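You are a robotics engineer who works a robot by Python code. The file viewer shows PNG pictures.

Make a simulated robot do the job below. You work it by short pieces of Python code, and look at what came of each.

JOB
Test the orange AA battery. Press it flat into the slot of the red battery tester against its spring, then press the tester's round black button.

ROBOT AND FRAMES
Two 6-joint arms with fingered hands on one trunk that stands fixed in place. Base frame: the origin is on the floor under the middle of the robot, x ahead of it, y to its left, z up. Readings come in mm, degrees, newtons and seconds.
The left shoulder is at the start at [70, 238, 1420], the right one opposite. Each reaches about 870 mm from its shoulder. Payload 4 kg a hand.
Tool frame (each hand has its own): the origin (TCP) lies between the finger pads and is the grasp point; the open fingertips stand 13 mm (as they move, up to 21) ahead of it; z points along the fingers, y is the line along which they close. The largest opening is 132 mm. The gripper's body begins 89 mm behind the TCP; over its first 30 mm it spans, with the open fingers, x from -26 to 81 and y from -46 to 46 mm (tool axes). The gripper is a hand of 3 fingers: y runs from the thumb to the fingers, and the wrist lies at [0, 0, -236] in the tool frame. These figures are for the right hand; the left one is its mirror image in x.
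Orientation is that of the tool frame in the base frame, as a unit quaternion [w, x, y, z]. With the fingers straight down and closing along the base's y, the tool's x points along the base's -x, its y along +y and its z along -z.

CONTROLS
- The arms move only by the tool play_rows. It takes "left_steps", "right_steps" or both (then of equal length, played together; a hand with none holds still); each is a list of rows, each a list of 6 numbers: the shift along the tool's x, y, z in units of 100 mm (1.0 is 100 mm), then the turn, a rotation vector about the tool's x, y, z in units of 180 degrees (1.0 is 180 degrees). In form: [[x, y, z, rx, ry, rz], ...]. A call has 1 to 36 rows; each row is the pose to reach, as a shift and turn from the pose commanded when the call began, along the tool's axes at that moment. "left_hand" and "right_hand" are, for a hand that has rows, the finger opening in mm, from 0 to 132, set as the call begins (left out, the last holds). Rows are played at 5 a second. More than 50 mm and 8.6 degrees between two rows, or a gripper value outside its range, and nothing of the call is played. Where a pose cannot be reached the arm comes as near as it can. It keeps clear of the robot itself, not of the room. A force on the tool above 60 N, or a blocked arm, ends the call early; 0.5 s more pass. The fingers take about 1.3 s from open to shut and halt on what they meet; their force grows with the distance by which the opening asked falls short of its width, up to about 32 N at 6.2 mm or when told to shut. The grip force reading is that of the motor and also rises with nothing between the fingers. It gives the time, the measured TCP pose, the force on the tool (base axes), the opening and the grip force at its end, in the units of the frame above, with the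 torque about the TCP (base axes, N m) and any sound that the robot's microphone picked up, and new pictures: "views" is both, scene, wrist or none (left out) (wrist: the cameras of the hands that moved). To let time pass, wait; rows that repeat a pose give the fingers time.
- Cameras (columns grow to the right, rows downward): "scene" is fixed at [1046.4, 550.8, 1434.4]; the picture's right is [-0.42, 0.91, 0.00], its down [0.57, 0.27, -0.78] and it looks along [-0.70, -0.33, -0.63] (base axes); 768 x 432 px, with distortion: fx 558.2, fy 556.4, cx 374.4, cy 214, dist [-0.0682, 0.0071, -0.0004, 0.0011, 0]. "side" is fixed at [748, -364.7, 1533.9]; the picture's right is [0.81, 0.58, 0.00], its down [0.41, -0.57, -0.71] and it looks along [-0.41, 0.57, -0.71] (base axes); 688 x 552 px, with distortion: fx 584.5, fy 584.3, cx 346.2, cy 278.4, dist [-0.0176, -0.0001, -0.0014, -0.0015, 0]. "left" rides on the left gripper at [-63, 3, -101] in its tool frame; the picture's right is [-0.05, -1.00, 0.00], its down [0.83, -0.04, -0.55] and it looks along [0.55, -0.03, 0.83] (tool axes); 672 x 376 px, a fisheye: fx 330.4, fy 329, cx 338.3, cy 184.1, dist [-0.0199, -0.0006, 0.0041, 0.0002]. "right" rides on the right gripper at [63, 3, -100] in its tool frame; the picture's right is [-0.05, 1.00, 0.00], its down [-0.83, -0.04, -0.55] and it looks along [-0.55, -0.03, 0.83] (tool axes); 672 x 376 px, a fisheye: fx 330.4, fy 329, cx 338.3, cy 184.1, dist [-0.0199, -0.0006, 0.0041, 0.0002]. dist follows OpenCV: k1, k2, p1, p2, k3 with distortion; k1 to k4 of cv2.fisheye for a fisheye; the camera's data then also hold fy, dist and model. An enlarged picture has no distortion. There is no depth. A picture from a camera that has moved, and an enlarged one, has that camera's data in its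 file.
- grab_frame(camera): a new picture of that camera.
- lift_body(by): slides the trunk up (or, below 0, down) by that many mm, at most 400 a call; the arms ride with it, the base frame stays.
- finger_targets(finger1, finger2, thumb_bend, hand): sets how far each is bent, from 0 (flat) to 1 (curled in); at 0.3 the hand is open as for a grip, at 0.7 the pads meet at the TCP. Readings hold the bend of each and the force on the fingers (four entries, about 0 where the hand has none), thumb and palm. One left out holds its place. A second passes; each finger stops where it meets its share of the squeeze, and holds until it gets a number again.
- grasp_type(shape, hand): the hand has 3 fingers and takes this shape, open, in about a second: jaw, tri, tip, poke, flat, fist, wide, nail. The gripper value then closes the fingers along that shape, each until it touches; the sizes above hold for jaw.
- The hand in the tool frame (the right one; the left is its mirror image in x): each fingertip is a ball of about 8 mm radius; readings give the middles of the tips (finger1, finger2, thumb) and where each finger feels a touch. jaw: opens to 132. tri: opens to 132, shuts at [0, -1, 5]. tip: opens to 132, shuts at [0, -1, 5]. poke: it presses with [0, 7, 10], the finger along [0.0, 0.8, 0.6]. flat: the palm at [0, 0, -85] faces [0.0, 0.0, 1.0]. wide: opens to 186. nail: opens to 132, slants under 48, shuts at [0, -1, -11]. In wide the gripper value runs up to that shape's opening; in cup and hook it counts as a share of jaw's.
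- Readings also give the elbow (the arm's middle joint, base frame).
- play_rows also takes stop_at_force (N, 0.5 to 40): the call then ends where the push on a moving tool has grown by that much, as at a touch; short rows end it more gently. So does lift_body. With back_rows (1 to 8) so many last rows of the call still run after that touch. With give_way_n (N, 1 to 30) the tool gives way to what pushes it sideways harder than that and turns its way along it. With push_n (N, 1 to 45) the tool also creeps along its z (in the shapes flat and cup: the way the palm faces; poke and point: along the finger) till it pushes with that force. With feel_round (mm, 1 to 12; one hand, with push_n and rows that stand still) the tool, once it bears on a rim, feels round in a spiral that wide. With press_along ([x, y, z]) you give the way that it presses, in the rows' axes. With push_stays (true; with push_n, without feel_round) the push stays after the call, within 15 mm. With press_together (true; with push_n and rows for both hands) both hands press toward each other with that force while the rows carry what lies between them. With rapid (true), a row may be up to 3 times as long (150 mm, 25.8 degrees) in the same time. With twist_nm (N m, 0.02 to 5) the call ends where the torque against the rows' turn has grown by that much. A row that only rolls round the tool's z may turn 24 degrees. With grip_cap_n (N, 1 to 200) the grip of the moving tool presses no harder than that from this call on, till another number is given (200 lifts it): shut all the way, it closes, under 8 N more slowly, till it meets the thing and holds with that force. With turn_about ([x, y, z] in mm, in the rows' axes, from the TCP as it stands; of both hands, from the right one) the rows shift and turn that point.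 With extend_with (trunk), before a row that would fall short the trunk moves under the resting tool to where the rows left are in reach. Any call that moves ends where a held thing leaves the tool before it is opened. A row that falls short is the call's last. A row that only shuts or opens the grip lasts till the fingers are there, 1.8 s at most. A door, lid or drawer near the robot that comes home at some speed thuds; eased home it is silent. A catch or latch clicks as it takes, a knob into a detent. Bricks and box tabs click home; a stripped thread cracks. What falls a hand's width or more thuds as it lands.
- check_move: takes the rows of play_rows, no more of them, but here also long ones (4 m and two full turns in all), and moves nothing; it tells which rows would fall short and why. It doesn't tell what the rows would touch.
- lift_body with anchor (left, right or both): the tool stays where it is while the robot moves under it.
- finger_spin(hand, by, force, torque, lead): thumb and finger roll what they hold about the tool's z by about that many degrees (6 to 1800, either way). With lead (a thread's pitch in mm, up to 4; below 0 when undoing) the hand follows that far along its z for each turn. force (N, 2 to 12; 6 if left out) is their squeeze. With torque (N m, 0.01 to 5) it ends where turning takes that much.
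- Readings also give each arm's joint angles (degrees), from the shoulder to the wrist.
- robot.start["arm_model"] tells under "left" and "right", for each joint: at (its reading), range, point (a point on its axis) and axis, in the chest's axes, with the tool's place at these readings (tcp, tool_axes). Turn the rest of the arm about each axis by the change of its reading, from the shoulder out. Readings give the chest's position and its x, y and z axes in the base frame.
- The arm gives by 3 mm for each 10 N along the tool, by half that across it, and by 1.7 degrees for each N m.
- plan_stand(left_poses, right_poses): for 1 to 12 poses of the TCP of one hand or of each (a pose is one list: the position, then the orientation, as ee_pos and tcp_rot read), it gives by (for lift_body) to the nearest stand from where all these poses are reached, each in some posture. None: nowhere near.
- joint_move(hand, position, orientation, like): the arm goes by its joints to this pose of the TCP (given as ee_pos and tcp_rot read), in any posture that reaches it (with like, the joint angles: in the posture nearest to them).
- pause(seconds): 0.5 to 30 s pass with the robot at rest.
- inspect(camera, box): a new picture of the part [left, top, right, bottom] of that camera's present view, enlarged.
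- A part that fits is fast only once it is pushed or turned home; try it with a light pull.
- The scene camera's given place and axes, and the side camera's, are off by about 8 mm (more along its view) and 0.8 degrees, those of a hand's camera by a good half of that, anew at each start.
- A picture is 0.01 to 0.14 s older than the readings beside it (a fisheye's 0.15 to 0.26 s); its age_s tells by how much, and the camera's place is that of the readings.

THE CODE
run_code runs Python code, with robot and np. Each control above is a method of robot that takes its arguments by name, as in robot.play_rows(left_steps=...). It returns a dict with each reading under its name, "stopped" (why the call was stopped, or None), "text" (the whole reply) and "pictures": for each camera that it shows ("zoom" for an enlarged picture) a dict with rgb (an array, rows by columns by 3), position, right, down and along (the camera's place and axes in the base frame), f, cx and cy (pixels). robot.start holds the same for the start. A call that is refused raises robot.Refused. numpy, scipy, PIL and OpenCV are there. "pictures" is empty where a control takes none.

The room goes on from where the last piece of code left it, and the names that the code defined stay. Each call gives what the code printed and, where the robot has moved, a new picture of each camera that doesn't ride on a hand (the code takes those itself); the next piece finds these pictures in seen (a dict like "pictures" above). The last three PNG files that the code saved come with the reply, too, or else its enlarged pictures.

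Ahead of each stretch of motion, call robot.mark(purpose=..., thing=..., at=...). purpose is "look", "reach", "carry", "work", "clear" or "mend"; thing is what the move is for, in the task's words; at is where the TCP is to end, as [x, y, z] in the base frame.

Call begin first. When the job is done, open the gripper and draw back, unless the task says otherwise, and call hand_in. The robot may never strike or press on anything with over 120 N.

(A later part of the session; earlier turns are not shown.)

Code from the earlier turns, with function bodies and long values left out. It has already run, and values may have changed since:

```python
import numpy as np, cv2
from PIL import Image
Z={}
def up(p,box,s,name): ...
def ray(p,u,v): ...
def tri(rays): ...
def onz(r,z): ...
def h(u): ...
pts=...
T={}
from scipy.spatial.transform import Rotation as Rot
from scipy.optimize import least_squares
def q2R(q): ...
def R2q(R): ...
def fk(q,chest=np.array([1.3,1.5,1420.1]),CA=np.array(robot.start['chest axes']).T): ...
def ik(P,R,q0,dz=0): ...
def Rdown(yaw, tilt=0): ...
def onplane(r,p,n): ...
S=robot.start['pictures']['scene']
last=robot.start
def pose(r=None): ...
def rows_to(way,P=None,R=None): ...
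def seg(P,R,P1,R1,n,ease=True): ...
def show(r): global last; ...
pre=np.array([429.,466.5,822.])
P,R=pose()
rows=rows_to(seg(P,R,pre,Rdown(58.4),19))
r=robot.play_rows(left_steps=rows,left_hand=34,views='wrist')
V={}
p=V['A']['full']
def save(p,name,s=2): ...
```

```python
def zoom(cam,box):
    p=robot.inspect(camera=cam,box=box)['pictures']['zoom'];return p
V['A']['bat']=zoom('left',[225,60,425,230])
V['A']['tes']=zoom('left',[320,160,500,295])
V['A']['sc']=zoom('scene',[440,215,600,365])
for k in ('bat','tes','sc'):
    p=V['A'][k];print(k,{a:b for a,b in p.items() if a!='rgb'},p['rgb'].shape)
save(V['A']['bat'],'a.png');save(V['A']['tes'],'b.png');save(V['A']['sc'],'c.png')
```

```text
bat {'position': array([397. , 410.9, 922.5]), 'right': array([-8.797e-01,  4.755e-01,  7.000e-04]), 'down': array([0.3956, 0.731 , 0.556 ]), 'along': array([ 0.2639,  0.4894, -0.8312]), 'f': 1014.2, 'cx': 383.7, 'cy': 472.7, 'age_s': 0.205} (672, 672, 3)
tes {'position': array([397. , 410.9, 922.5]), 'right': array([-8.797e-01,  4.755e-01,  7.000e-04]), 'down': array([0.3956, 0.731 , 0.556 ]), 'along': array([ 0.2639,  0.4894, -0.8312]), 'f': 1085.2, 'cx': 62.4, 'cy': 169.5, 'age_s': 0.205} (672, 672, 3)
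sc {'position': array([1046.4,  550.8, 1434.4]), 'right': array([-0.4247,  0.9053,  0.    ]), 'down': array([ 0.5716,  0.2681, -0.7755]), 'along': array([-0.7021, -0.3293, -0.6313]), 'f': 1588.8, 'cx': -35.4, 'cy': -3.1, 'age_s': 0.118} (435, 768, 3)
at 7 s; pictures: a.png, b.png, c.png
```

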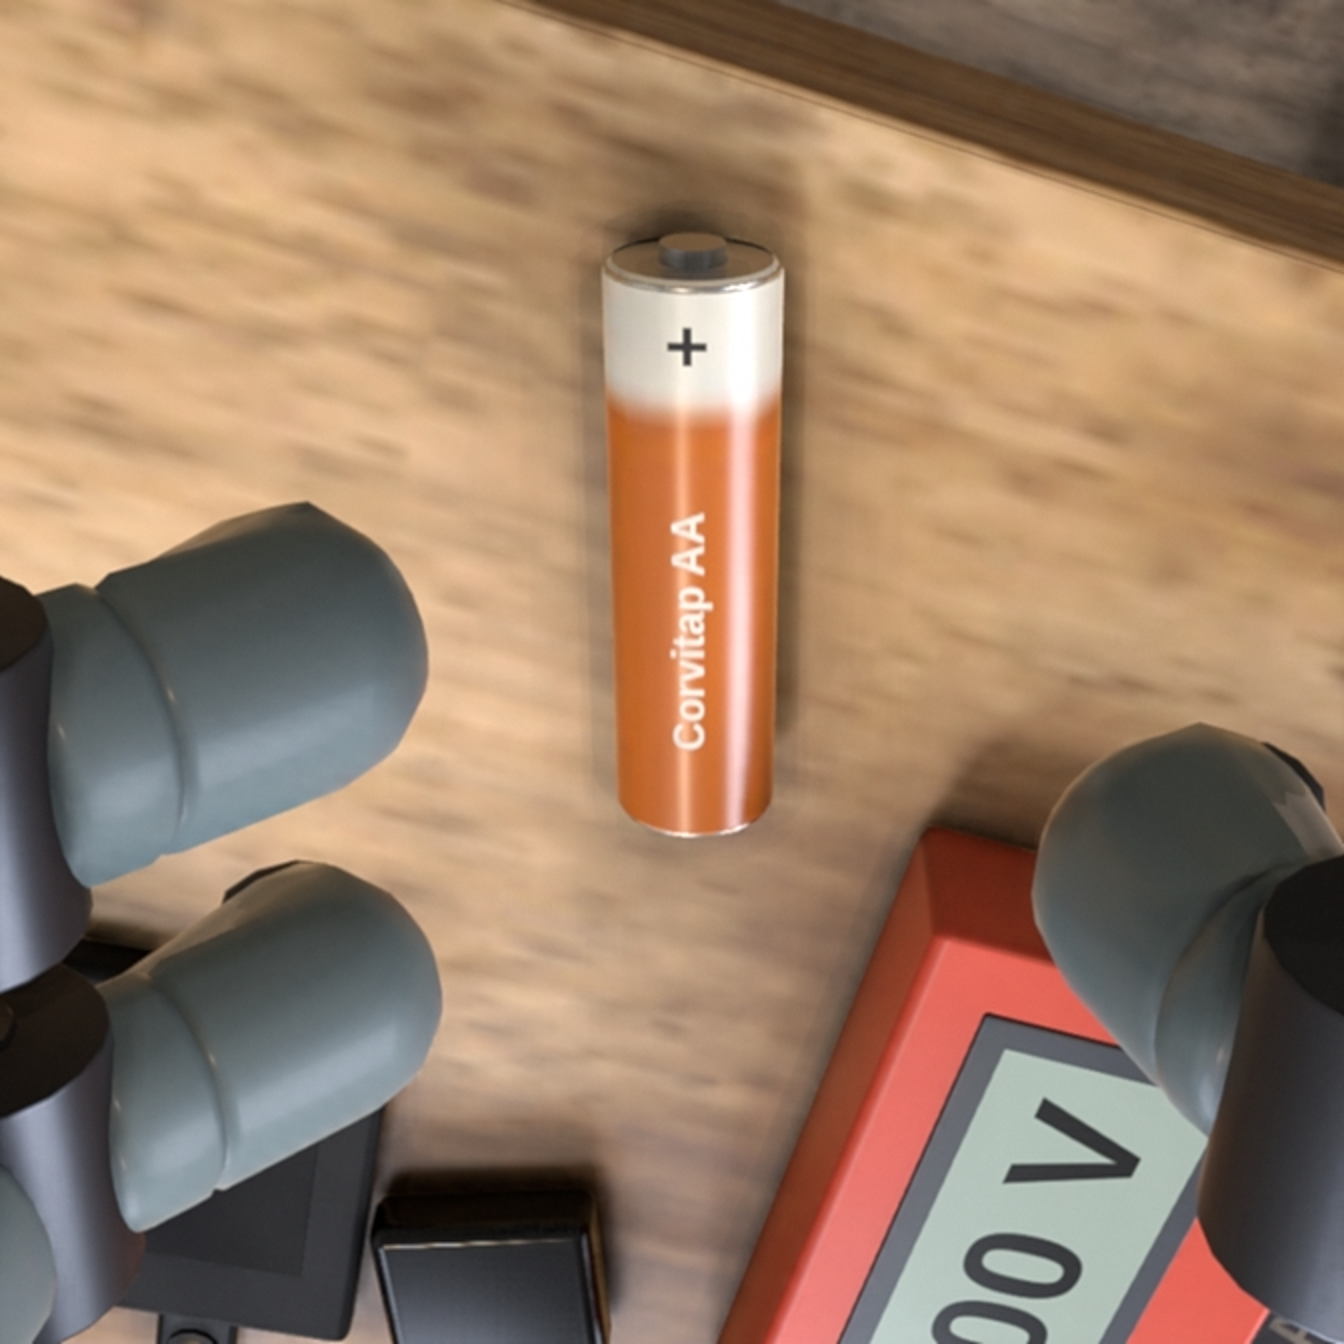

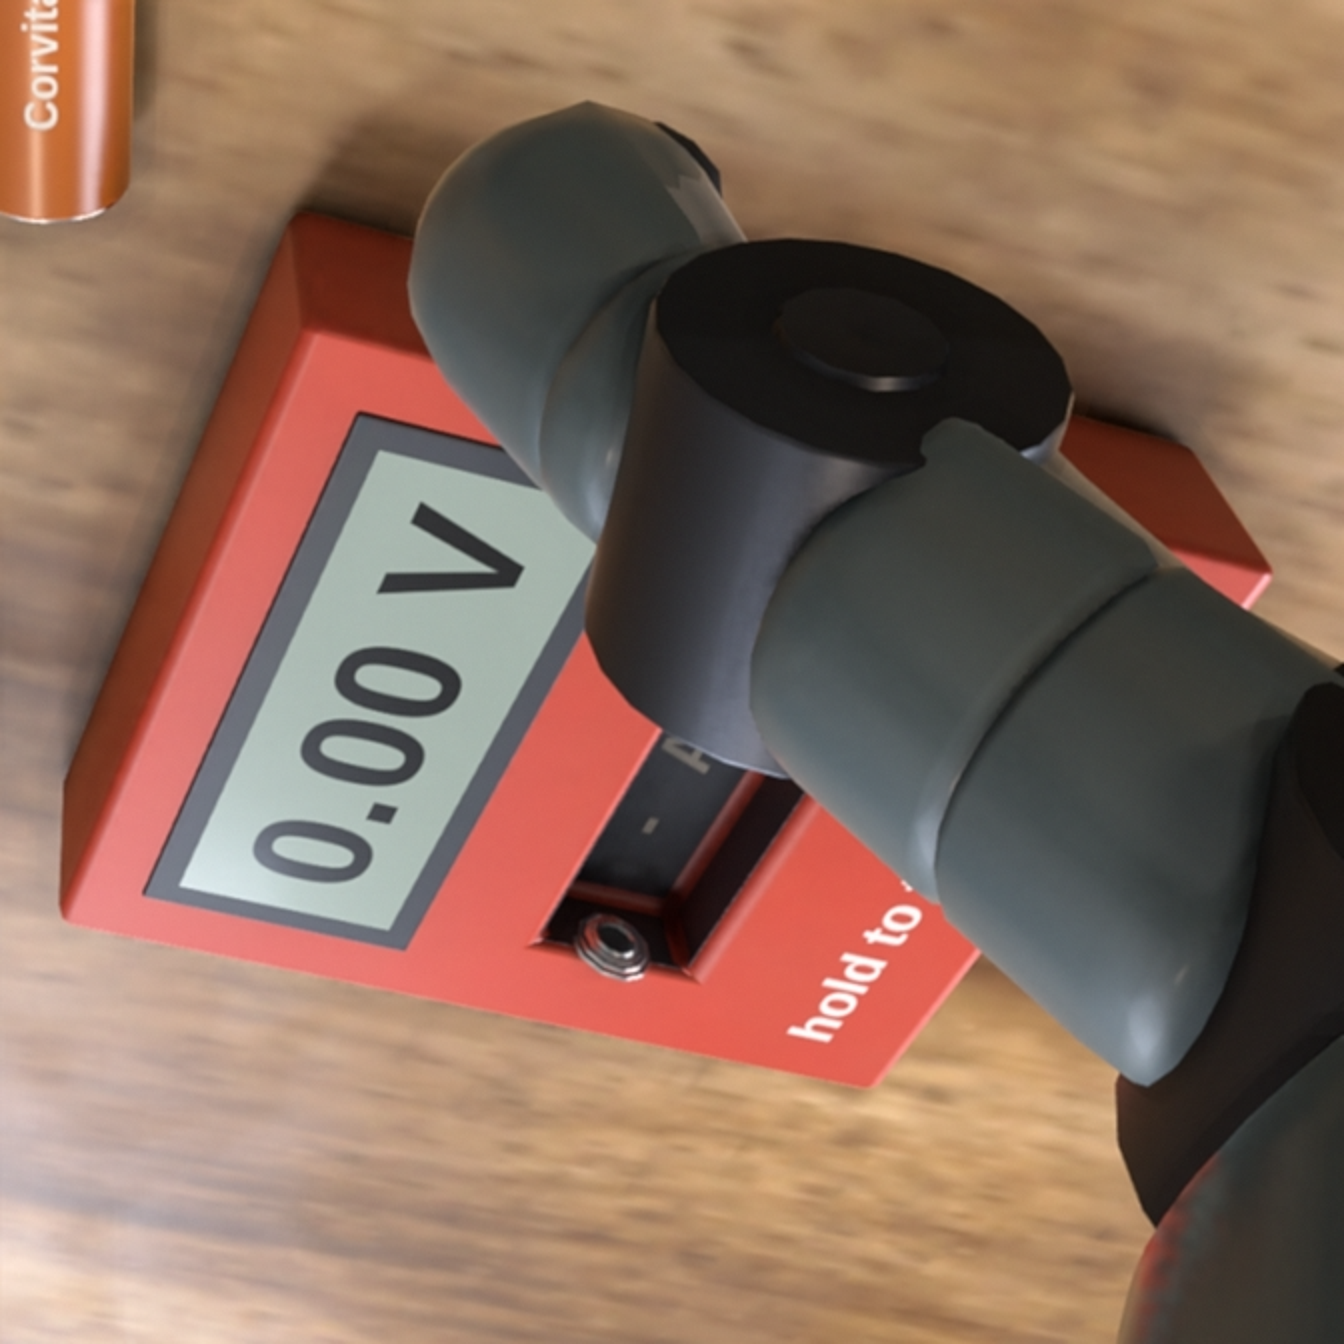

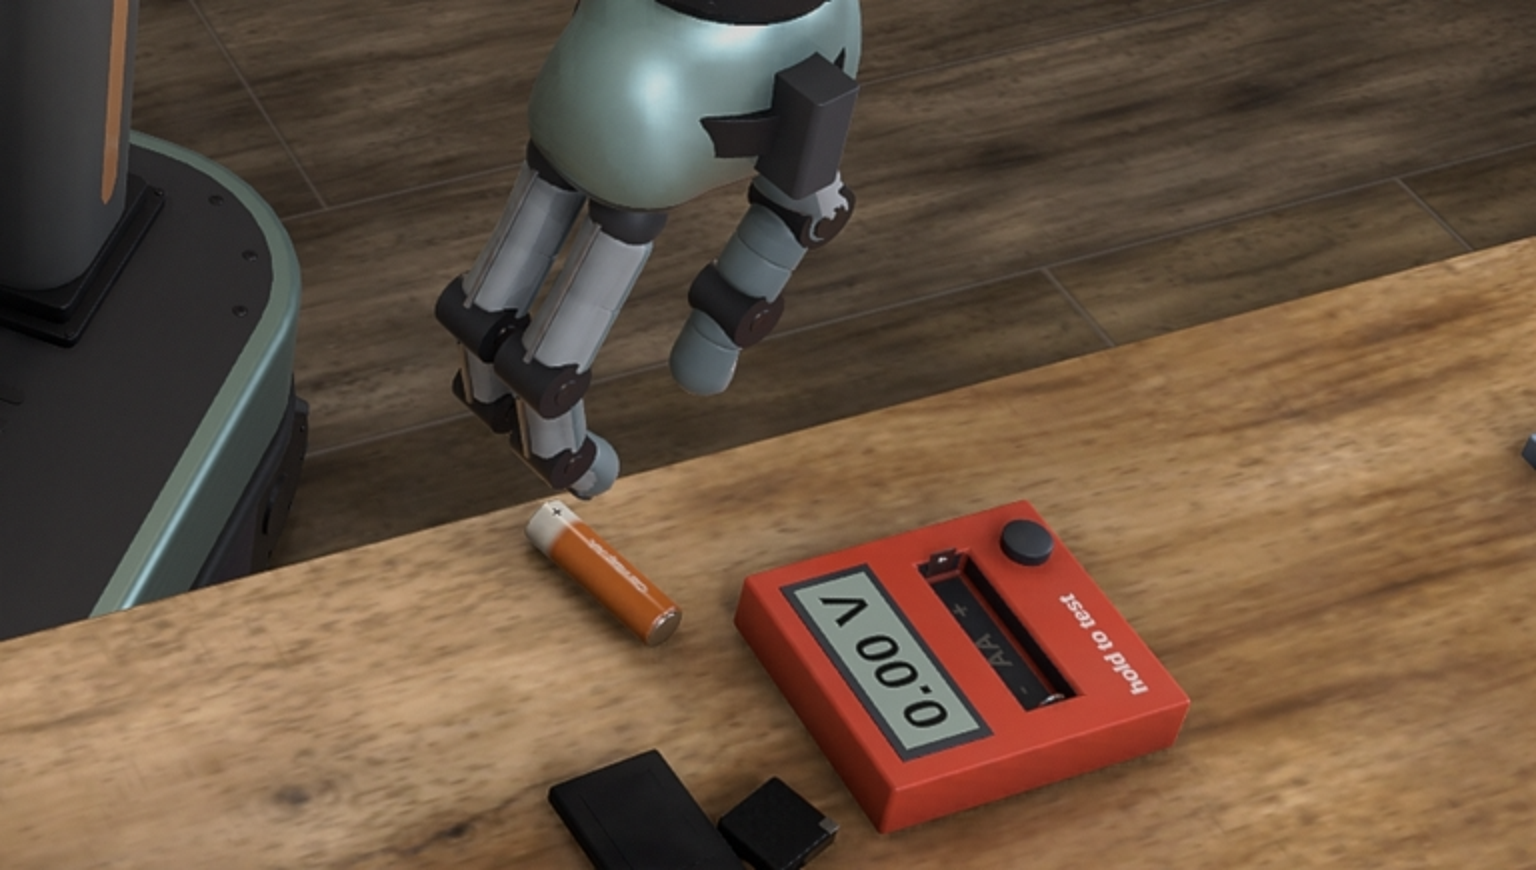

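```python
def proj(p,X):
    d=np.array(X)-p['position'];return np.array([p['cx']+p['f']*(d@p['right'])/(d@p['along']),p['cy']+p['f']*(d@p['down'])/(d@p['along'])]),d@p['along']
def H(u): return 2*(np.array(u)+0.5)-0.5
P,R=pose()
for t in last['left_fingertips']:
    uv,dep=proj(V['A']['bat'],P+R@np.array(t));print(t,H(uv).round(0),round(8/dep*2*V['A']['bat']['f']))
for k,X in T.items(): print(k,H(proj(V['A']['tes'],X)[0]).round(0))
print(H(proj(V['A']['bat'],[444.8,492.3,746])[0]),H(proj(V['A']['bat'],[419.9,451.9,744.5])[0]))
print('cam in tool',R.T@(V['A']['bat']['position']-P))
for t in last['left_fingertips']:
    print(H(proj(V['A']['sc'],P+R@np.array(t))[0]).round(0))
```

```text
[-11.7, 24.8, 5.1] [353. 654.] 143
[11.7, 25.7, 4.7] [360. 998.] 128
[0.0, -27.2, 5.0] [1235.  875.] 133
top near-right [345. 259.]
top near-left [1232.  486.]
top far-left [856. 989.]
top far-right [ 94. 834.]
bot near-right [324. 155.]
bot far-right [ 96. 706.]
slot nr [769. 464.]
slot nl [942. 511.]
slot fl [693. 888.]
slot fr [535. 852.]
button [1063.  609.]
lcd nr [383. 338.]
lcd nl [666. 409.]
lcd fl [416. 858.]
lcd fr [172. 804.]
[732.5838999  745.04521233] [758.87766695 247.42741059]
cam in tool [-62.46765382   4.0805606  -98.66844101]
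[529. 379.]
[586. 433.]
[702. 328.]
at 7 s; pictures: none, as the robot has not moved
```

```python
V['A']['sd']=zoom('side',[430,190,510,265])
V['A']['sc2']=zoom('scene',[458,255,538,310])
save(V['A']['sd'],'a.png');save(V['A']['sc2'],'b.png')
for k in ('sd','sc2'):
  for t in last['left_fingertips']:
    uv,dep=proj(V['A'][k],P+R@np.array(t));print(k,t,H(uv).round(0),round(8/dep*2*V['A'][k]['f']))
```

```text
sd [-11.7, 24.8, 5.1] [610. 642.] 62
sd [11.7, 25.7, 4.7] [770. 598.] 62
sd [0.0, -27.2, 5.0] [483. 384.] 60
sc2 [-11.7, 24.8, 5.1] [472. 410.] 82
sc2 [11.7, 25.7, 4.7] [630. 559.] 84
sc2 [0.0, -27.2, 5.0] [946. 270.] 81
at 7 s; pictures: a.png, b.png
```

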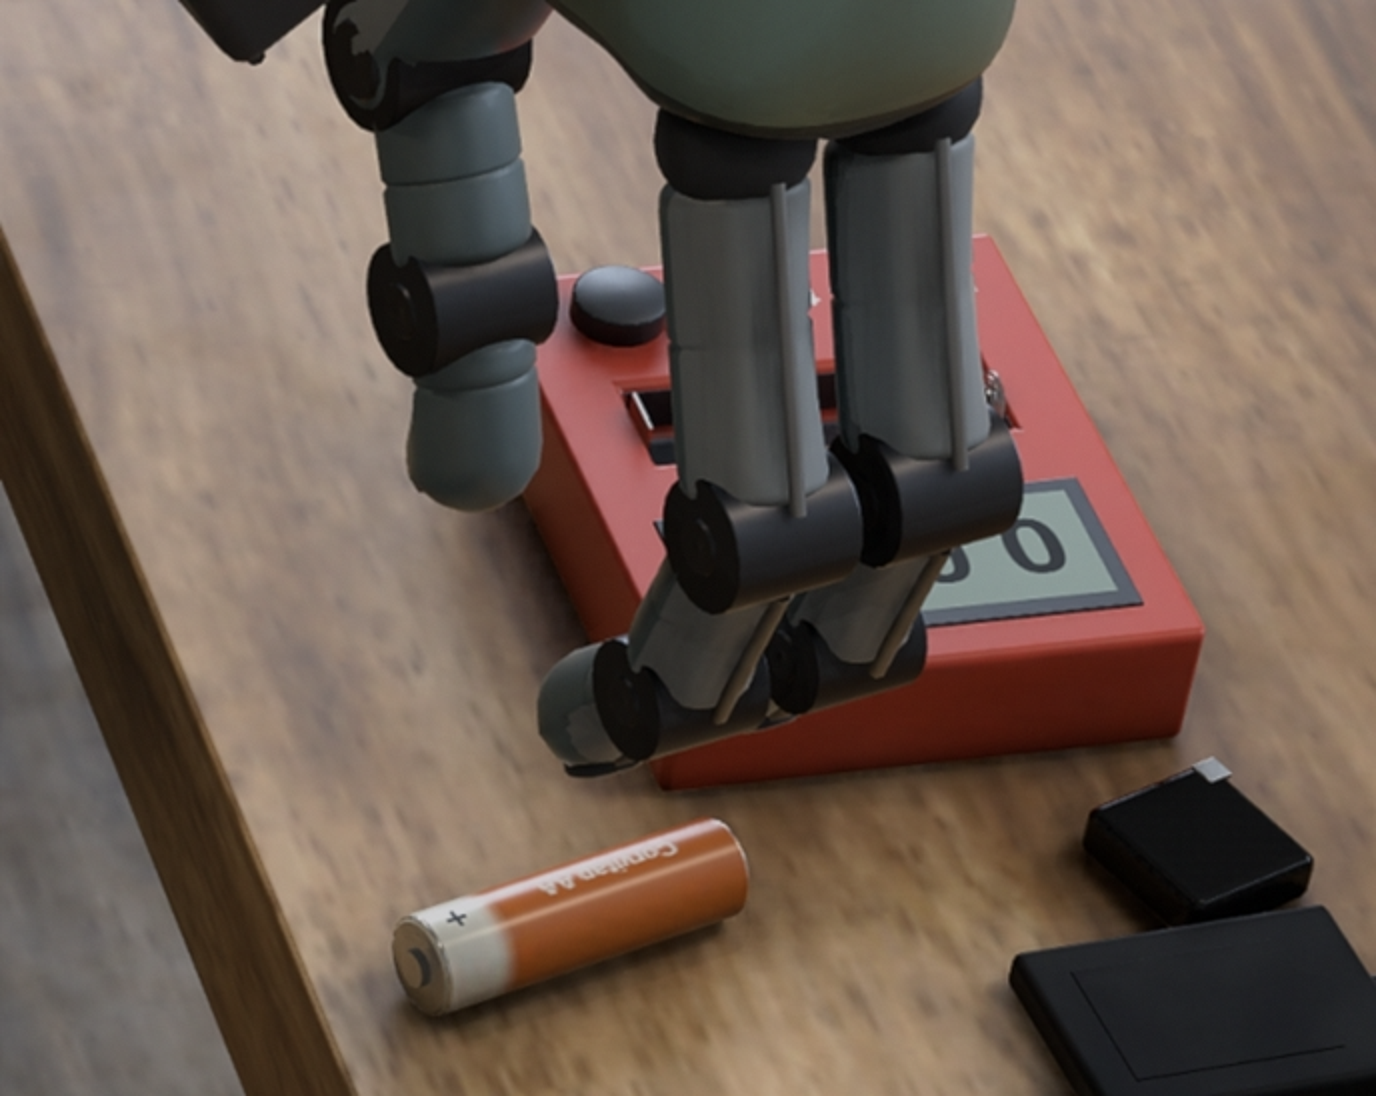

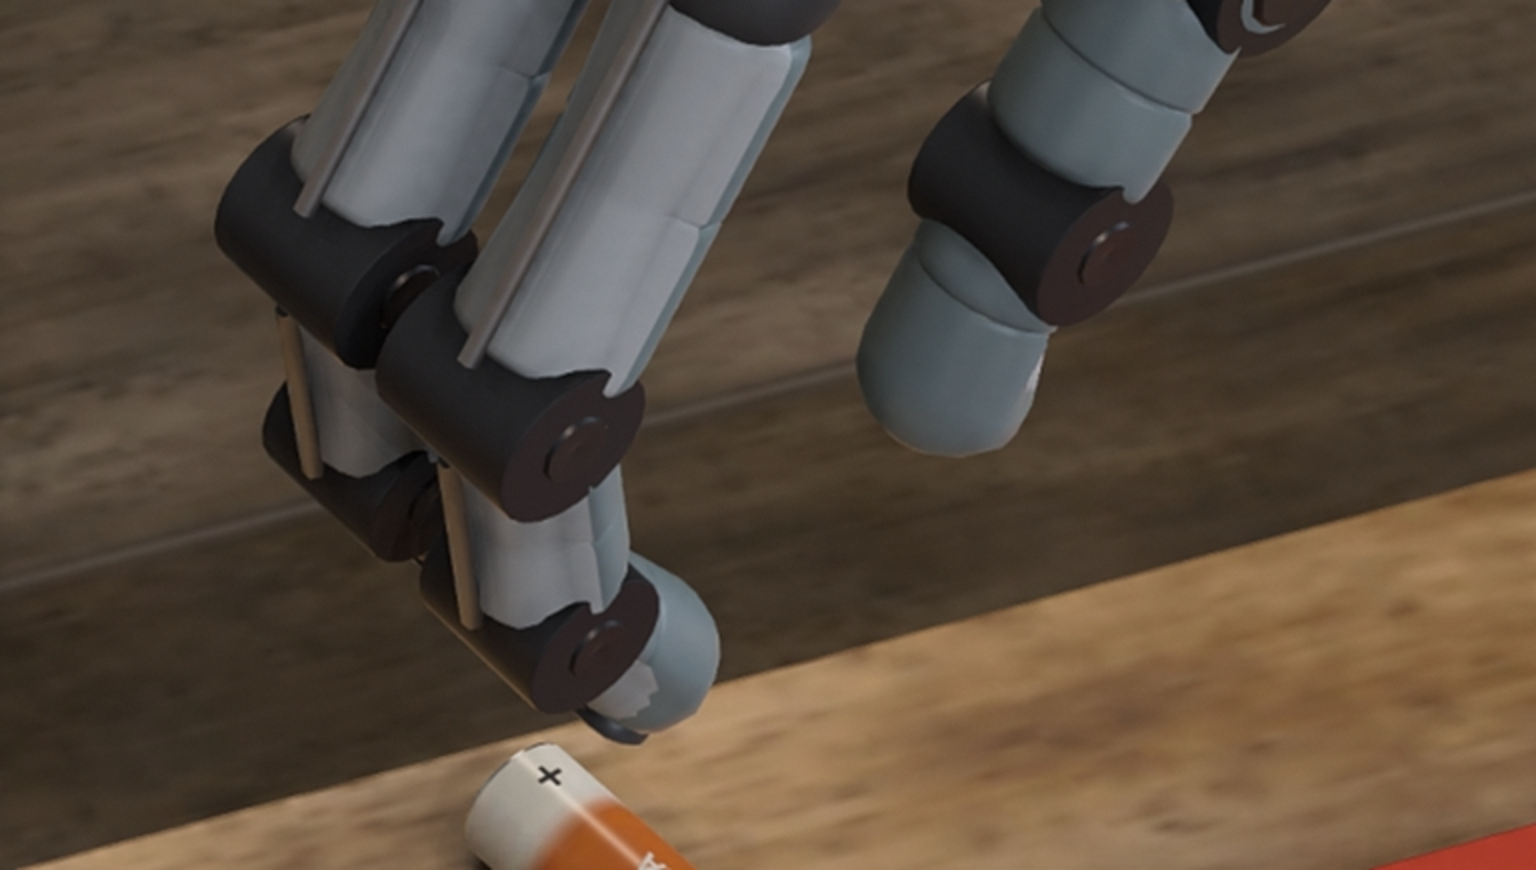

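```python
# observations: (camera kind, picture, name, (u,v) in 2x pixels, sigma px2x, tool pose or None)
OBS=[]
for k,(a,b) in pts.items():
    sg=4 if k.startswith(('top','bot','button')) else 2
    OBS.append(('scene',Z['s1'],k,a,sg,None));OBS.append(('side',Z['d1'],k,b,sg,None))
PA=pose()
for k,uv,sg in (('top near-right',(308,331),6),('top near-left',(1270,572),8),('top far-left',(873,1086),6),('top far-right',(63,917),6),('bot near-right',(296,212),8),
   ('slot fl',(700,984),3),('slot fr',(527,945),3),('lcd nr',(358,414),3),('lcd fl',(407,950),3),('lcd fr',(143,895),3)):
    OBS.append(('left',V['A']['tes'],k,uv,sg,PA))
OBS.append(('left',V['A']['bat'],'lcd nr',(986,1015),3,PA))
OBS+= [('left',V['A']['bat'],'nub',(692,245),3,PA),('side',Z['d1'],'nub',(268,895),3,None),
       ('left',V['A']['bat'],'plus',(687,346),3,PA),('side',Z['d1'],'plus',(310,845),2,None),('scene',Z['s2'],'plus',H((283,101)),4,None),
       ('scene',Z['s2'],'minus',H((510,343)),4,None),('left',V['A']['bat'],'minus',(696,793),8,PA),('side',Z['d1'],'minus',(577,793),5,None)]
TIPS=[]
ft=np.array(last['left_fingertips'])
TIPS+=[('left',V['A']['bat'],ft[0],(285,655),12,PA),('left',V['A']['bat'],ft[1],(313,998),12,PA),('left',V['A']['bat'],ft[2],(1168,878),12,PA),
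       ('side',V['A']['sd'],ft[2],(474,445),5,PA),('side',V['A']['sd'],ft[0],(603,710),6,PA),
       ('scene',V['A']['sc2'],ft[2],(946,368),7,PA),('scene',V['A']['sc2'],ft[1],(634,650),8,PA)]
PT0={k:v+np.array([0,0,10]) for k,v in T.items()};PT0.update(nub=np.array([420,451,755.]),plus=np.array([422,455,762.]),minus=np.array([445,492,755.]))
def corr(p,c):
    # c: shift (camera axes, mm) and turn (camera axes, deg)
    A=np.c_[p['right'],p['down'],p['along']]
    U,_,Vt=np.linalg.svd(A);A=U@Vt
    B=A@Rot.from_rotvec(np.radians(c[3:6])).as_matrix()
    q=dict(p);q['position']=np.array(p['position'])+A@c[:3];q['right'],q['down'],q['along']=B.T
    return q
CAM=['scene','side','left']
def solve(verbose=True):
    global CC,PT
    names=sorted({o[2] for o in OBS})
    x0=np.r_[np.zeros(18),np.concatenate([PT0[n] for n in names])]
    def f(x,ret=False):
        cc={c:x[6*i:6*i+6] for i,c in enumerate(CAM)};pt={n:x[18+3*i:21+3*i] for i,n in enumerate(names)}
        res=[];lab=[]
        for c,p,n,uv,sg,_ in OBS:
            e=H(proj(corr(p,cc[c]),pt[n])[0])-np.array(uv);res+=list(e/sg);lab.append((c,n,e.round(1)))
        for c,p,t,uv,sg,(P,R) in TIPS:
            e=H(proj(corr(p,cc[c]),P+R@t)[0])-np.array(uv);res+=list(e/sg);lab.append((c,'tip',e.round(1)))
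        for c in CAM:
            s=0.55 if c=='left' else 1
            res+=list(cc[c]/(s*np.array([5,5,9,.5,.5,.5])))
        zs=[pt[n][2] for n in names if n.startswith('slot')];res+=list((np.array(zs)-np.mean(zs))/0.15)
        zs=[pt[n][2] for n in names if n.startswith('lcd ')];res+=list((np.array(zs)-np.mean(zs))/0.15)
        if ret: return cc,pt,lab
        return np.array(res)
    s=least_squares(f,x0,loss='soft_l1');CC,PT,lab=f(s.x,True)
    cov=np.linalg.pinv(s.jac.T@s.jac);sd=np.sqrt(np.diag(cov))
    if verbose:
        print('cost',s.cost)
        for c in CAM: print(c,CC[c].round(2))
        for i,n in enumerate(names): print(n,PT[n].round(1),sd[18+3*i:21+3*i].round(1))
        print([l for l in lab if np.abs(l[2]).max()>5])
solve()
d=PT['minus']-PT['nub'];print(np.linalg.norm(d),np.degrees(np.arctan2(d[1],d[0])),(PT['minus']+PT['nub'])/2)
```

```text
cost 10.184641029884997
scene [ -3.25  -1.81 -11.76   0.41  -0.07  -0.88]
side [-0.37 -4.09  2.02  0.21  0.1  -0.04]
left [ 3.3  -0.22  2.48  0.03 -0.03 -0.04]
bot far-right [481.1 560.6 751.7] [0.8 1.  1.2]
bot near-right [428.2 507.9 751.7] [0.6 0.7 1. ]
button [382.8 574.8 775.3] [0.9 1.1 1.1]
lcd fl [452.5 580.3 771.3] [0.6 1.  0.8]
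lcd fr [472.  560.5 771.3] [0.6 0.9 0.8]
lcd nl [408.5 536.7 771.4] [0.6 0.7 0.8]
lcd nr [428.2 516.9 771.4] [0.5 0.6 0.8]
minus [444.2 491.6 758. ] [0.6 0.6 0.9]
nub [420.1 448.1 758.4] [0.5 0.6 1. ]
plus [423.  452.9 765.4] [0.4 0.5 0.8]
slot fl [428.  599.9 770.8] [0.7 1.1 0.9]
slot fr [441.3 586.3 770.8] [0.6 1.  0.9]
slot nl [389.4 561.5 770.8] [0.7 0.9 0.9]
slot nr [402.3 548.2 770.7] [0.6 0.8 0.9]
top far-left [417.4 624.9 770.7] [0.8 1.4 1.1]
top far-right [481.2 560.7 770.6] [0.7 1.  1. ]
top near-left [364.1 572.  770.7] [0.9 1.1 1.1]
top near-right [428.2 507.7 771.1] [0.6 0.7 0.9]
[('left', 'minus', array([2. , 5.5])), ('left', 'tip', array([-13.7,   5.4])), ('left', 'tip', array([21.6,  0.4]))]
49.71090902083422 61.076760206220186 [432.13534794 469.81720016 758.192162  ]
at 7 s; pictures: none, as the robot has not moved
```

```python
pb=corr(V['A']['bat'],CC['left'])
a=onz(ray(pb,h(693),h(264)),758.3);b=onz(ray(pb,h(696),h(795)),758.3)
print(a,b,np.linalg.norm(b-a),np.degrees(np.arctan2(*(b-a)[1::-1])))
print('dia',(783-603)/2/pb['f']*proj(pb,a)[1],(773-618)/2/pb['f']*proj(pb,b)[1])
bd=(b-a)/np.linalg.norm(b-a);byaw=np.degrees(np.arctan2(bd[1],bd[0]))
bc=(PT['nub']+b)/2
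Rg=Rdown(byaw)
G=bc-2*bd+0.7*Rg[:,1];G[2]=767.3
print(G)
robot.mark(purpose='reach',thing='orange AA battery',at=[float(x) for x in G])
P,R=pose()
r=robot.play_rows(left_steps=rows_to(seg(P,R,G,Rg,8)+[(G,Rg)]),left_hand=30);show(r)
V['B']=dict(r=r,bat=zoom('left',[225,55,425,255]),sd=zoom('side',[430,205,510,280]),sc=zoom('scene',[455,280,545,340]))
save(V['B']['bat'],'a.png');save(V['B']['sd'],'b.png');save(V['B']['sc'],'c.png')
```

```text
[420.74006406 449.3618268  758.3       ] [444.04190864 491.01862498 758.3       ] 47.731172154311686 60.77836520617795
dia 14.120262176595002 14.185327345904188
[431.71285976 467.45348306 767.3       ]
time_s: 9.1
left_ee_pos: [433.1, 466.5, 765.6]
left_tcp_rot: [0.001, 0.862, 0.506, 0.001]
left_wrist_force: [0.3, 0.5, 0.4]
left_torque: [0.02, 0.01, 0.02]
left_grip_width: 30.3
left_gripper_force: 0.0
left_shape: jaw
left_bend: [0.61, 0.61, 0.61]
left_finger forces: [0.0, 0.1, 0.0, 0.1, 0.0, 0.0]
left_fingertips: [[-12.2, 23.3, 4.2], [12.2, 22.5, 4.9], [0.0, -23.9, 3.9]]
left_joint angles: [3.9, 36.5, 0.0, 83.7, 36.5, -88.6, -32.9]
left_elbow: [117.5, 428.0, 1035.7]
left joints allow a turn about the tool's z of: [130.0, -200.0]
trunk travel left (down, up): [-735.0, 205.0]
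chest position: [2.2, 1.7, 1287.9]
at 9 s; pictures: scene, side, a.png, b.png, c.png
```

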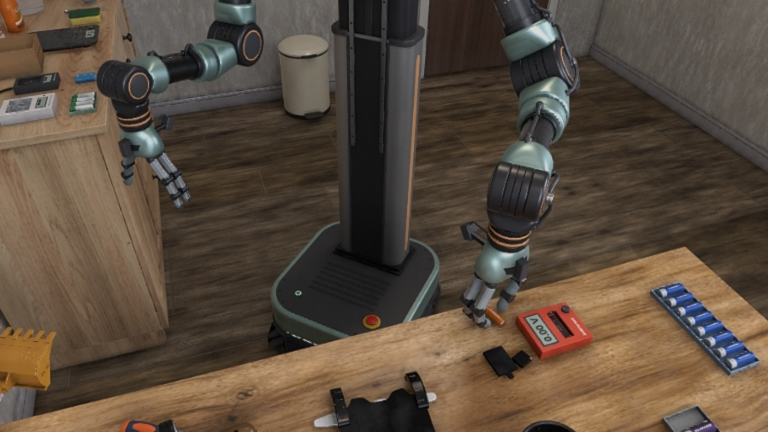

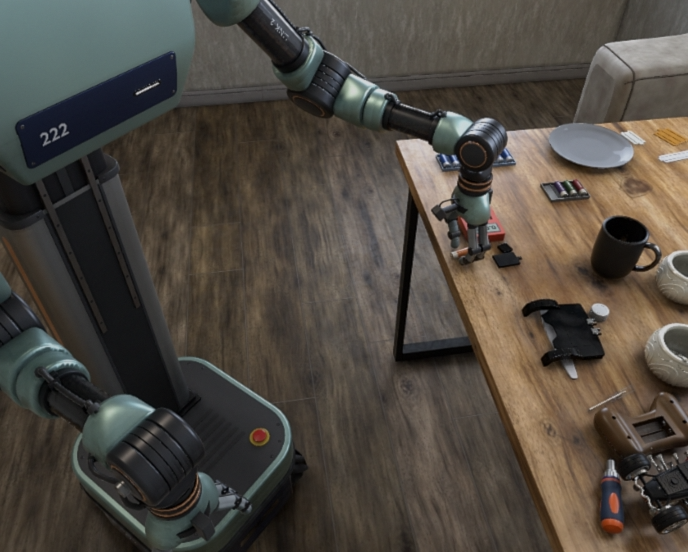

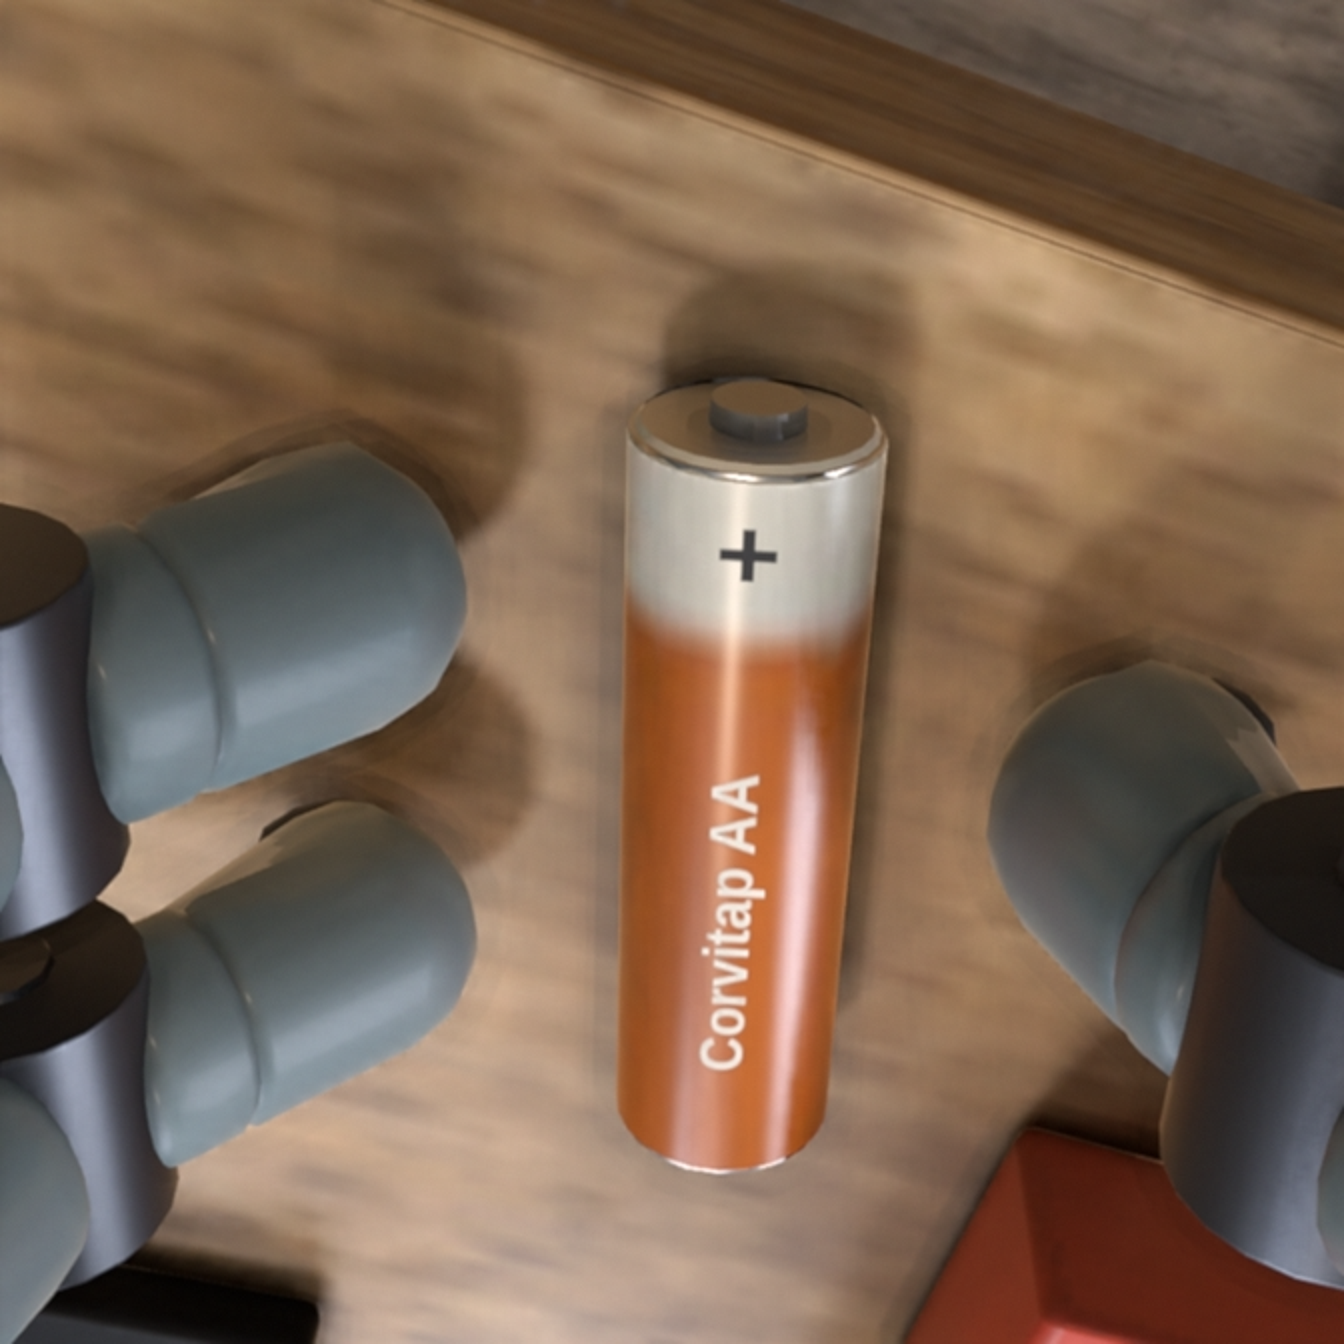

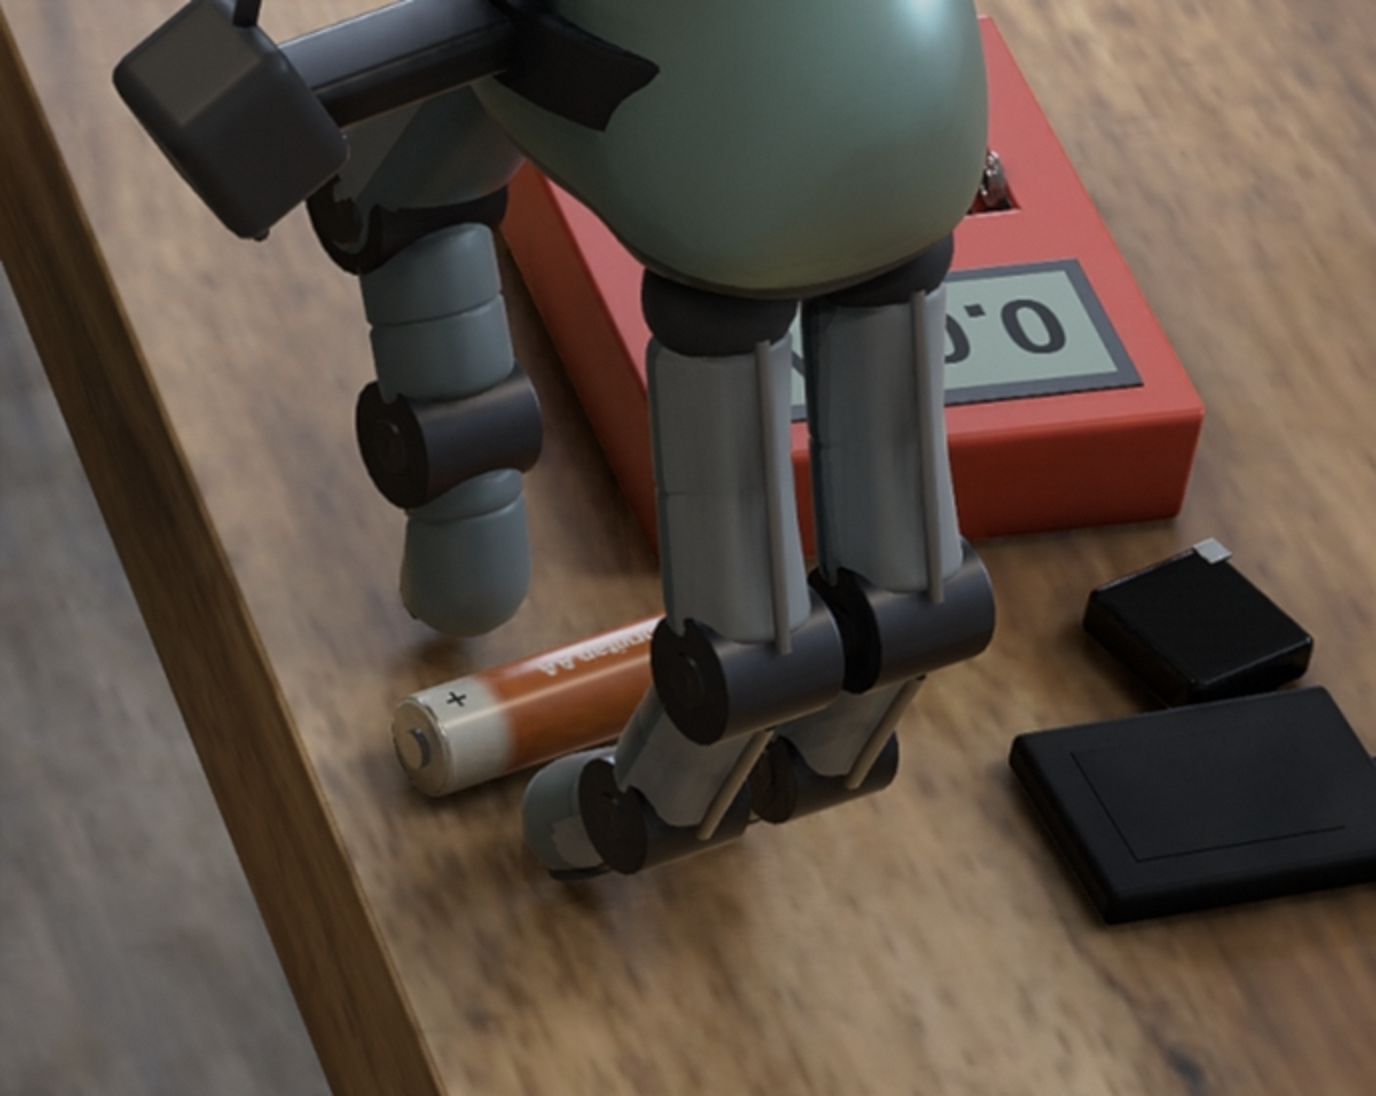

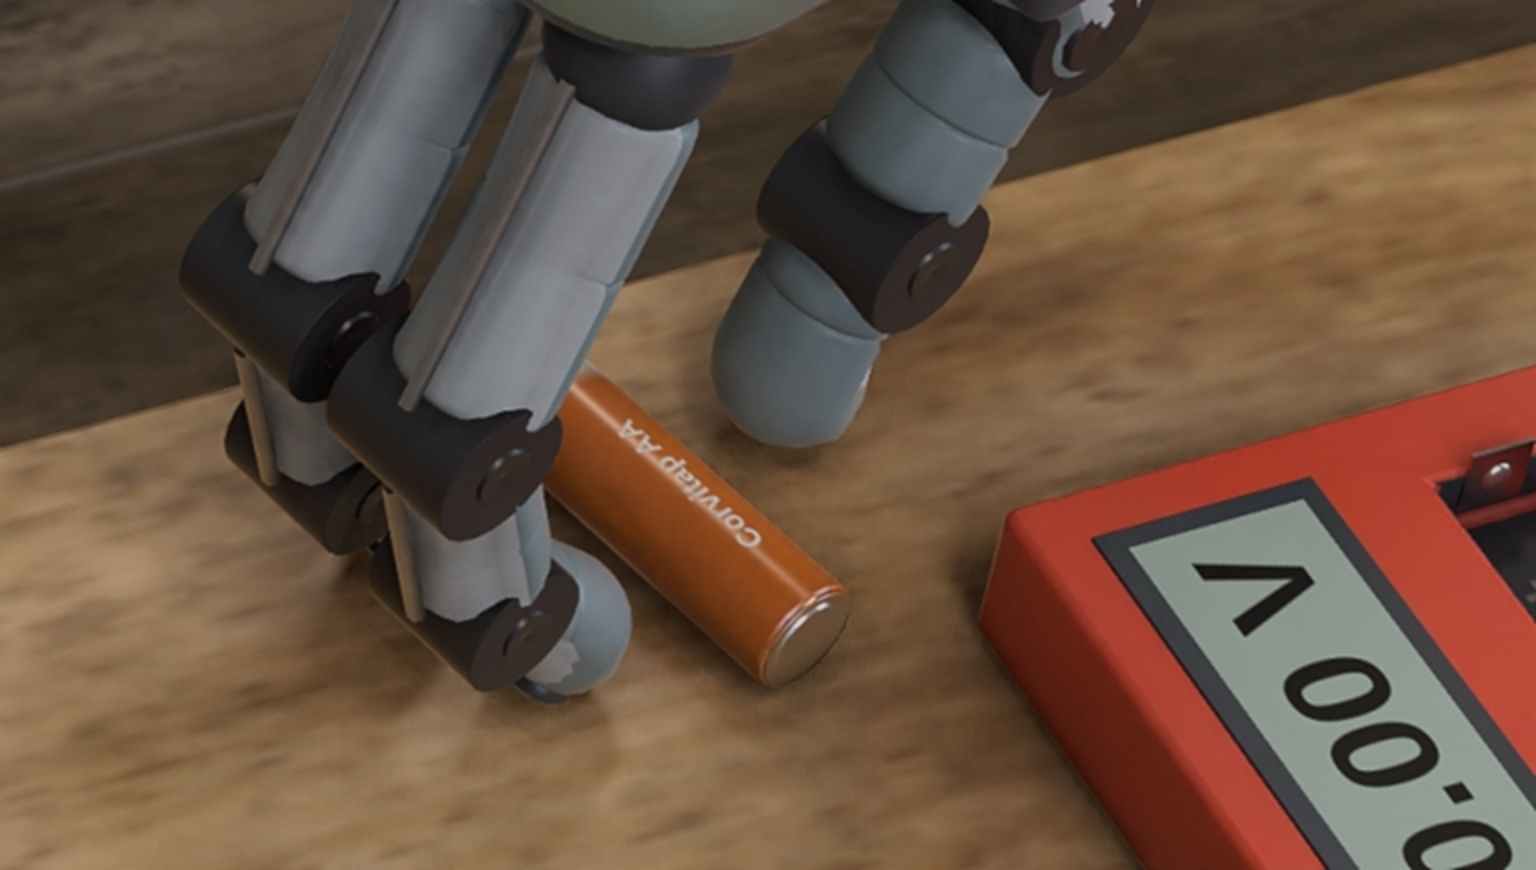

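```python
PB=pose()
# commanded poses (bookkeeping, common unknown offset)
CMD={'A':pre.copy()};CMD['B']=CMD['A']+(G-PA[0])
VP={'A':PA,'B':PB}
def key(po):
    for k,v in VP.items():
        if v is po: return k
OBS+=[('left',V['B']['bat'],'nub',(758,398),4,PB),('left',V['B']['bat'],'plus',(748,555),3,PB),('left',V['B']['bat'],'minus',(722,1108),10,PB),
      ('left',V['B']['bat'],'top near-right',(1046,1327),8,PB),('left',V['B']['bat'],'bot near-right',(1024,1128),10,PB)]
fb=np.array([[-12,23.0,4.7],[12,23.0,4.7],[0,-24,4.2]])
TIPS+=[('left',V['B']['bat'],fb[0],(325,597),12,PB),('left',V['B']['bat'],fb[1],(348,938),12,PB),('left',V['B']['bat'],fb[2],(1123,822),12,PB),
       ('side',V['B']['sd'],fb[2],(465,572),5,PB),('side',V['B']['sd'],fb[0],(586,820),6,PB),
       ('scene',V['B']['sc'],fb[2],(790,368),7,PB),('scene',V['B']['sc'],fb[1],(556,620),8,PB)]
def solve(verbose=True):
    global CC,PT,DP
    names=sorted({o[2] for o in OBS});ks=list(VP);n0=18+6*len(ks)
    x0=np.r_[np.zeros(n0),np.concatenate([PT0[n] for n in names])]
    def f(x,ret=False):
        cc={c:x[6*i:6*i+6] for i,c in enumerate(CAM)};pt={n:x[n0+3*i:n0+3+3*i] for i,n in enumerate(names)}
        dp={k:x[18+6*i:24+6*i] for i,k in enumerate(ks)}
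        res=[];lab=[];cache={}
        def cam(c,p,po):
            if id(p) not in cache:
                q=corr(p,cc[c])
                if c=='left': q=moved(q,po[0],dp[key(po)])
                cache[id(p)]=q
            return cache[id(p)]
        for c,p,n,uv,sg,po in OBS:
            e=H(proj(cam(c,p,po),pt[n])[0])-np.array(uv);res+=list(e/sg);lab.append((c,key(po),n,e.round(1)))
        for c,p,t,uv,sg,po in TIPS:
            d=dp[key(po)];X=po[0]+d[:3]+Rot.from_rotvec(np.radians(d[3:])).apply(po[1]@t)
            e=H(proj(cam(c,p,po),X)[0])-np.array(uv);res+=list(e/sg);lab.append((c,key(po),'tip',e.round(1)))
        for c in CAM:
            s=0.55 if c=='left' else 1
            res+=list(cc[c]/(s*np.array([5,5,9,.5,.5,.5])))
        for k in ks: res+=list(dp[k]/np.array([1,1,1,.15,.15,.15]))
        off=np.array([VP[k][0]+dp[k][:3]-CMD[k] for k in ks if k in CMD]);res+=list(((off-off.mean(0))/0.5).ravel())
        zs=[pt[n][2] for n in names if n.startswith('slot')];res+=list((np.array(zs)-np.mean(zs))/0.15)
        zs=[pt[n][2] for n in names if n.startswith('lcd ')];res+=list((np.array(zs)-np.mean(zs))/0.15)
        if ret: return cc,pt,dp,lab
        return np.array(res)
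    s=least_squares(f,x0,loss='soft_l1');CC,PT,DP,lab=f(s.x,True)
    if verbose:
        print('cost',s.cost)
        for c in CAM: print(c,CC[c].round(2))
        for k in ks: print(k,DP[k].round(2),(VP[k][0]+DP[k][:3]).round(1),(VP[k][0]+DP[k][:3]-CMD.get(k,0)).round(1))
        for i,n in enumerate(names): print(n,PT[n].round(1))
        print([l for l in lab if np.abs(l[3]).max()>6])
def moved(q,P,d):
    Rd=Rot.from_rotvec(np.radians(d[3:])).as_matrix();q=dict(q)
    q['position']=P+d[:3]+Rd@(q['position']-P)
    for a in ('right','down','along'): q[a]=Rd@q[a]
    return q
def tp(k): return VP[k][0]+DP[k][:3],Rot.from_rotvec(np.radians(DP[k][3:])).as_matrix()@VP[k][1]
solve()
P,R=tp('B')
for n in ('nub','plus','minus'): print(n,(R.T@(PT[n]-P)).round(1))
```

```text
cost 32.11775084409131
scene [ -2.31  -2.19 -12.55   0.36  -0.14  -0.72]
side [-1.21 -5.01  2.19  0.12  0.15  0.  ]
left [ 1.   -1.11  3.24 -0.11  0.33  0.06]
A [-0.14  0.44 -1.04  0.08  0.05 -0.02] [425.9 466.9 822.9] [-3.1  0.4  0.9]
B [ 0.2  -0.44  0.61 -0.01 -0.    0.05] [433.3 466.1 766.2] [-1.4 -1.4  0.8]
bot far-right [481.8 560.4 750.6]
bot near-right [428.8 507.7 750.5]
button [383.5 574.7 774. ]
lcd fl [453.2 580.2 770.1]
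lcd fr [472.6 560.3 770.1]
lcd nl [409.1 536.6 770.1]
lcd nr [428.9 516.7 770.2]
minus [444.8 491.4 757. ]
nub [420.7 447.9 757.3]
plus [423.6 452.8 764.5]
slot fl [428.8 599.8 769.5]
slot fr [442.  586.2 769.5]
slot nl [390.  561.4 769.5]
slot nr [403.  548.1 769.5]
top far-left [418.2 624.9 769.5]
top far-right [481.8 560.6 769.3]
top near-left [364.8 571.9 769.5]
top near-right [429.  507.4 770.1]
[('left', 'A', 'minus', array([1.4, 7.4])), ('left', 'A', 'tip', array([24.9,  7.2])), ('left', 'A', 'tip', array([ 7.8, 16.2])), ('left', 'A', 'tip', array([50.1,  9.4])), ('side', 'A', 'tip', array([-4.7, -8.2])), ('scene', 'A', 'tip', array([8.2, 1.3])), ('left', 'B', 'tip', array([-39.8, -15.6])), ('left', 'B', 'tip', array([-31.6,   1.3])), ('left', 'B', 'tip', array([-13.4, -12.4])), ('side', 'B', 'tip', array([2.6, 8.3])), ('scene', 'B', 'tip', array([-14. ,   3.3])), ('scene', 'B', 'tip', array([-6.1,  4.3]))]
nub [-22.   -2.2   8.9]
plus [-16.3  -2.    1.7]
minus [27.7 -2.3  9.2]
at 9 s; pictures: none, as the robot has not moved
```

```python
def camtool(p,po):
    P,R=po;return R.T@(p['position']-P),R.T@np.c_[p['right'],p['down'],p['along']]
for p,po in ((robot.start['pictures']['left'],pose(robot.start)),(V['A']['bat'],PA),(V['A']['r']['pictures']['left'],PA),(V['B']['bat'],PB)):
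    t,A=camtool(p,po);print(t.round(2),A.round(4).T.tolist())
pr=robot.start['pictures']['right'];print(q2R(robot.start['right_tcp_rot']).T@(pr['position']-np.array(robot.start['right_ee_pos'])))
print(V['A']['r']['pictures']['left']['position'],V['A']['bat']['position'],V['B']['bat']['position'],V['B']['sd']['position'])
g=robot.grab_frame(camera='left');print(g['text'],g['pictures']['left']['position'])
```

```text
[-64.19   3.83 -99.64] [[-0.0523, -0.9986, -0.0012], [0.8314, -0.0428, -0.5542], [0.5533, -0.0299, 0.8324]]
[-62.47   4.08 -98.67] [[-0.0531, -0.9986, 0.001], [0.8306, -0.0447, -0.5551], [0.5544, -0.0286, 0.8318]]
[-62.47   4.08 -98.67] [[-0.0531, -0.9986, 0.001], [0.8306, -0.0447, -0.5551], [0.5544, -0.0286, 0.8318]]
[-61.99   0.91 -99.34] [[-0.0513, -0.9986, -0.0006], [0.8303, -0.0423, -0.5556], [0.555, -0.029, 0.8314]]
[ 62.39107462   4.42538215 -99.70892538]
[397.  410.9 922.5] [397.  410.9 922.5] [403.4 412.  864.9] [ 748.  -364.7 1533.9]
taken [403.4 412.  864.9]
at 9 s; pictures: none, as the robot has not moved
```

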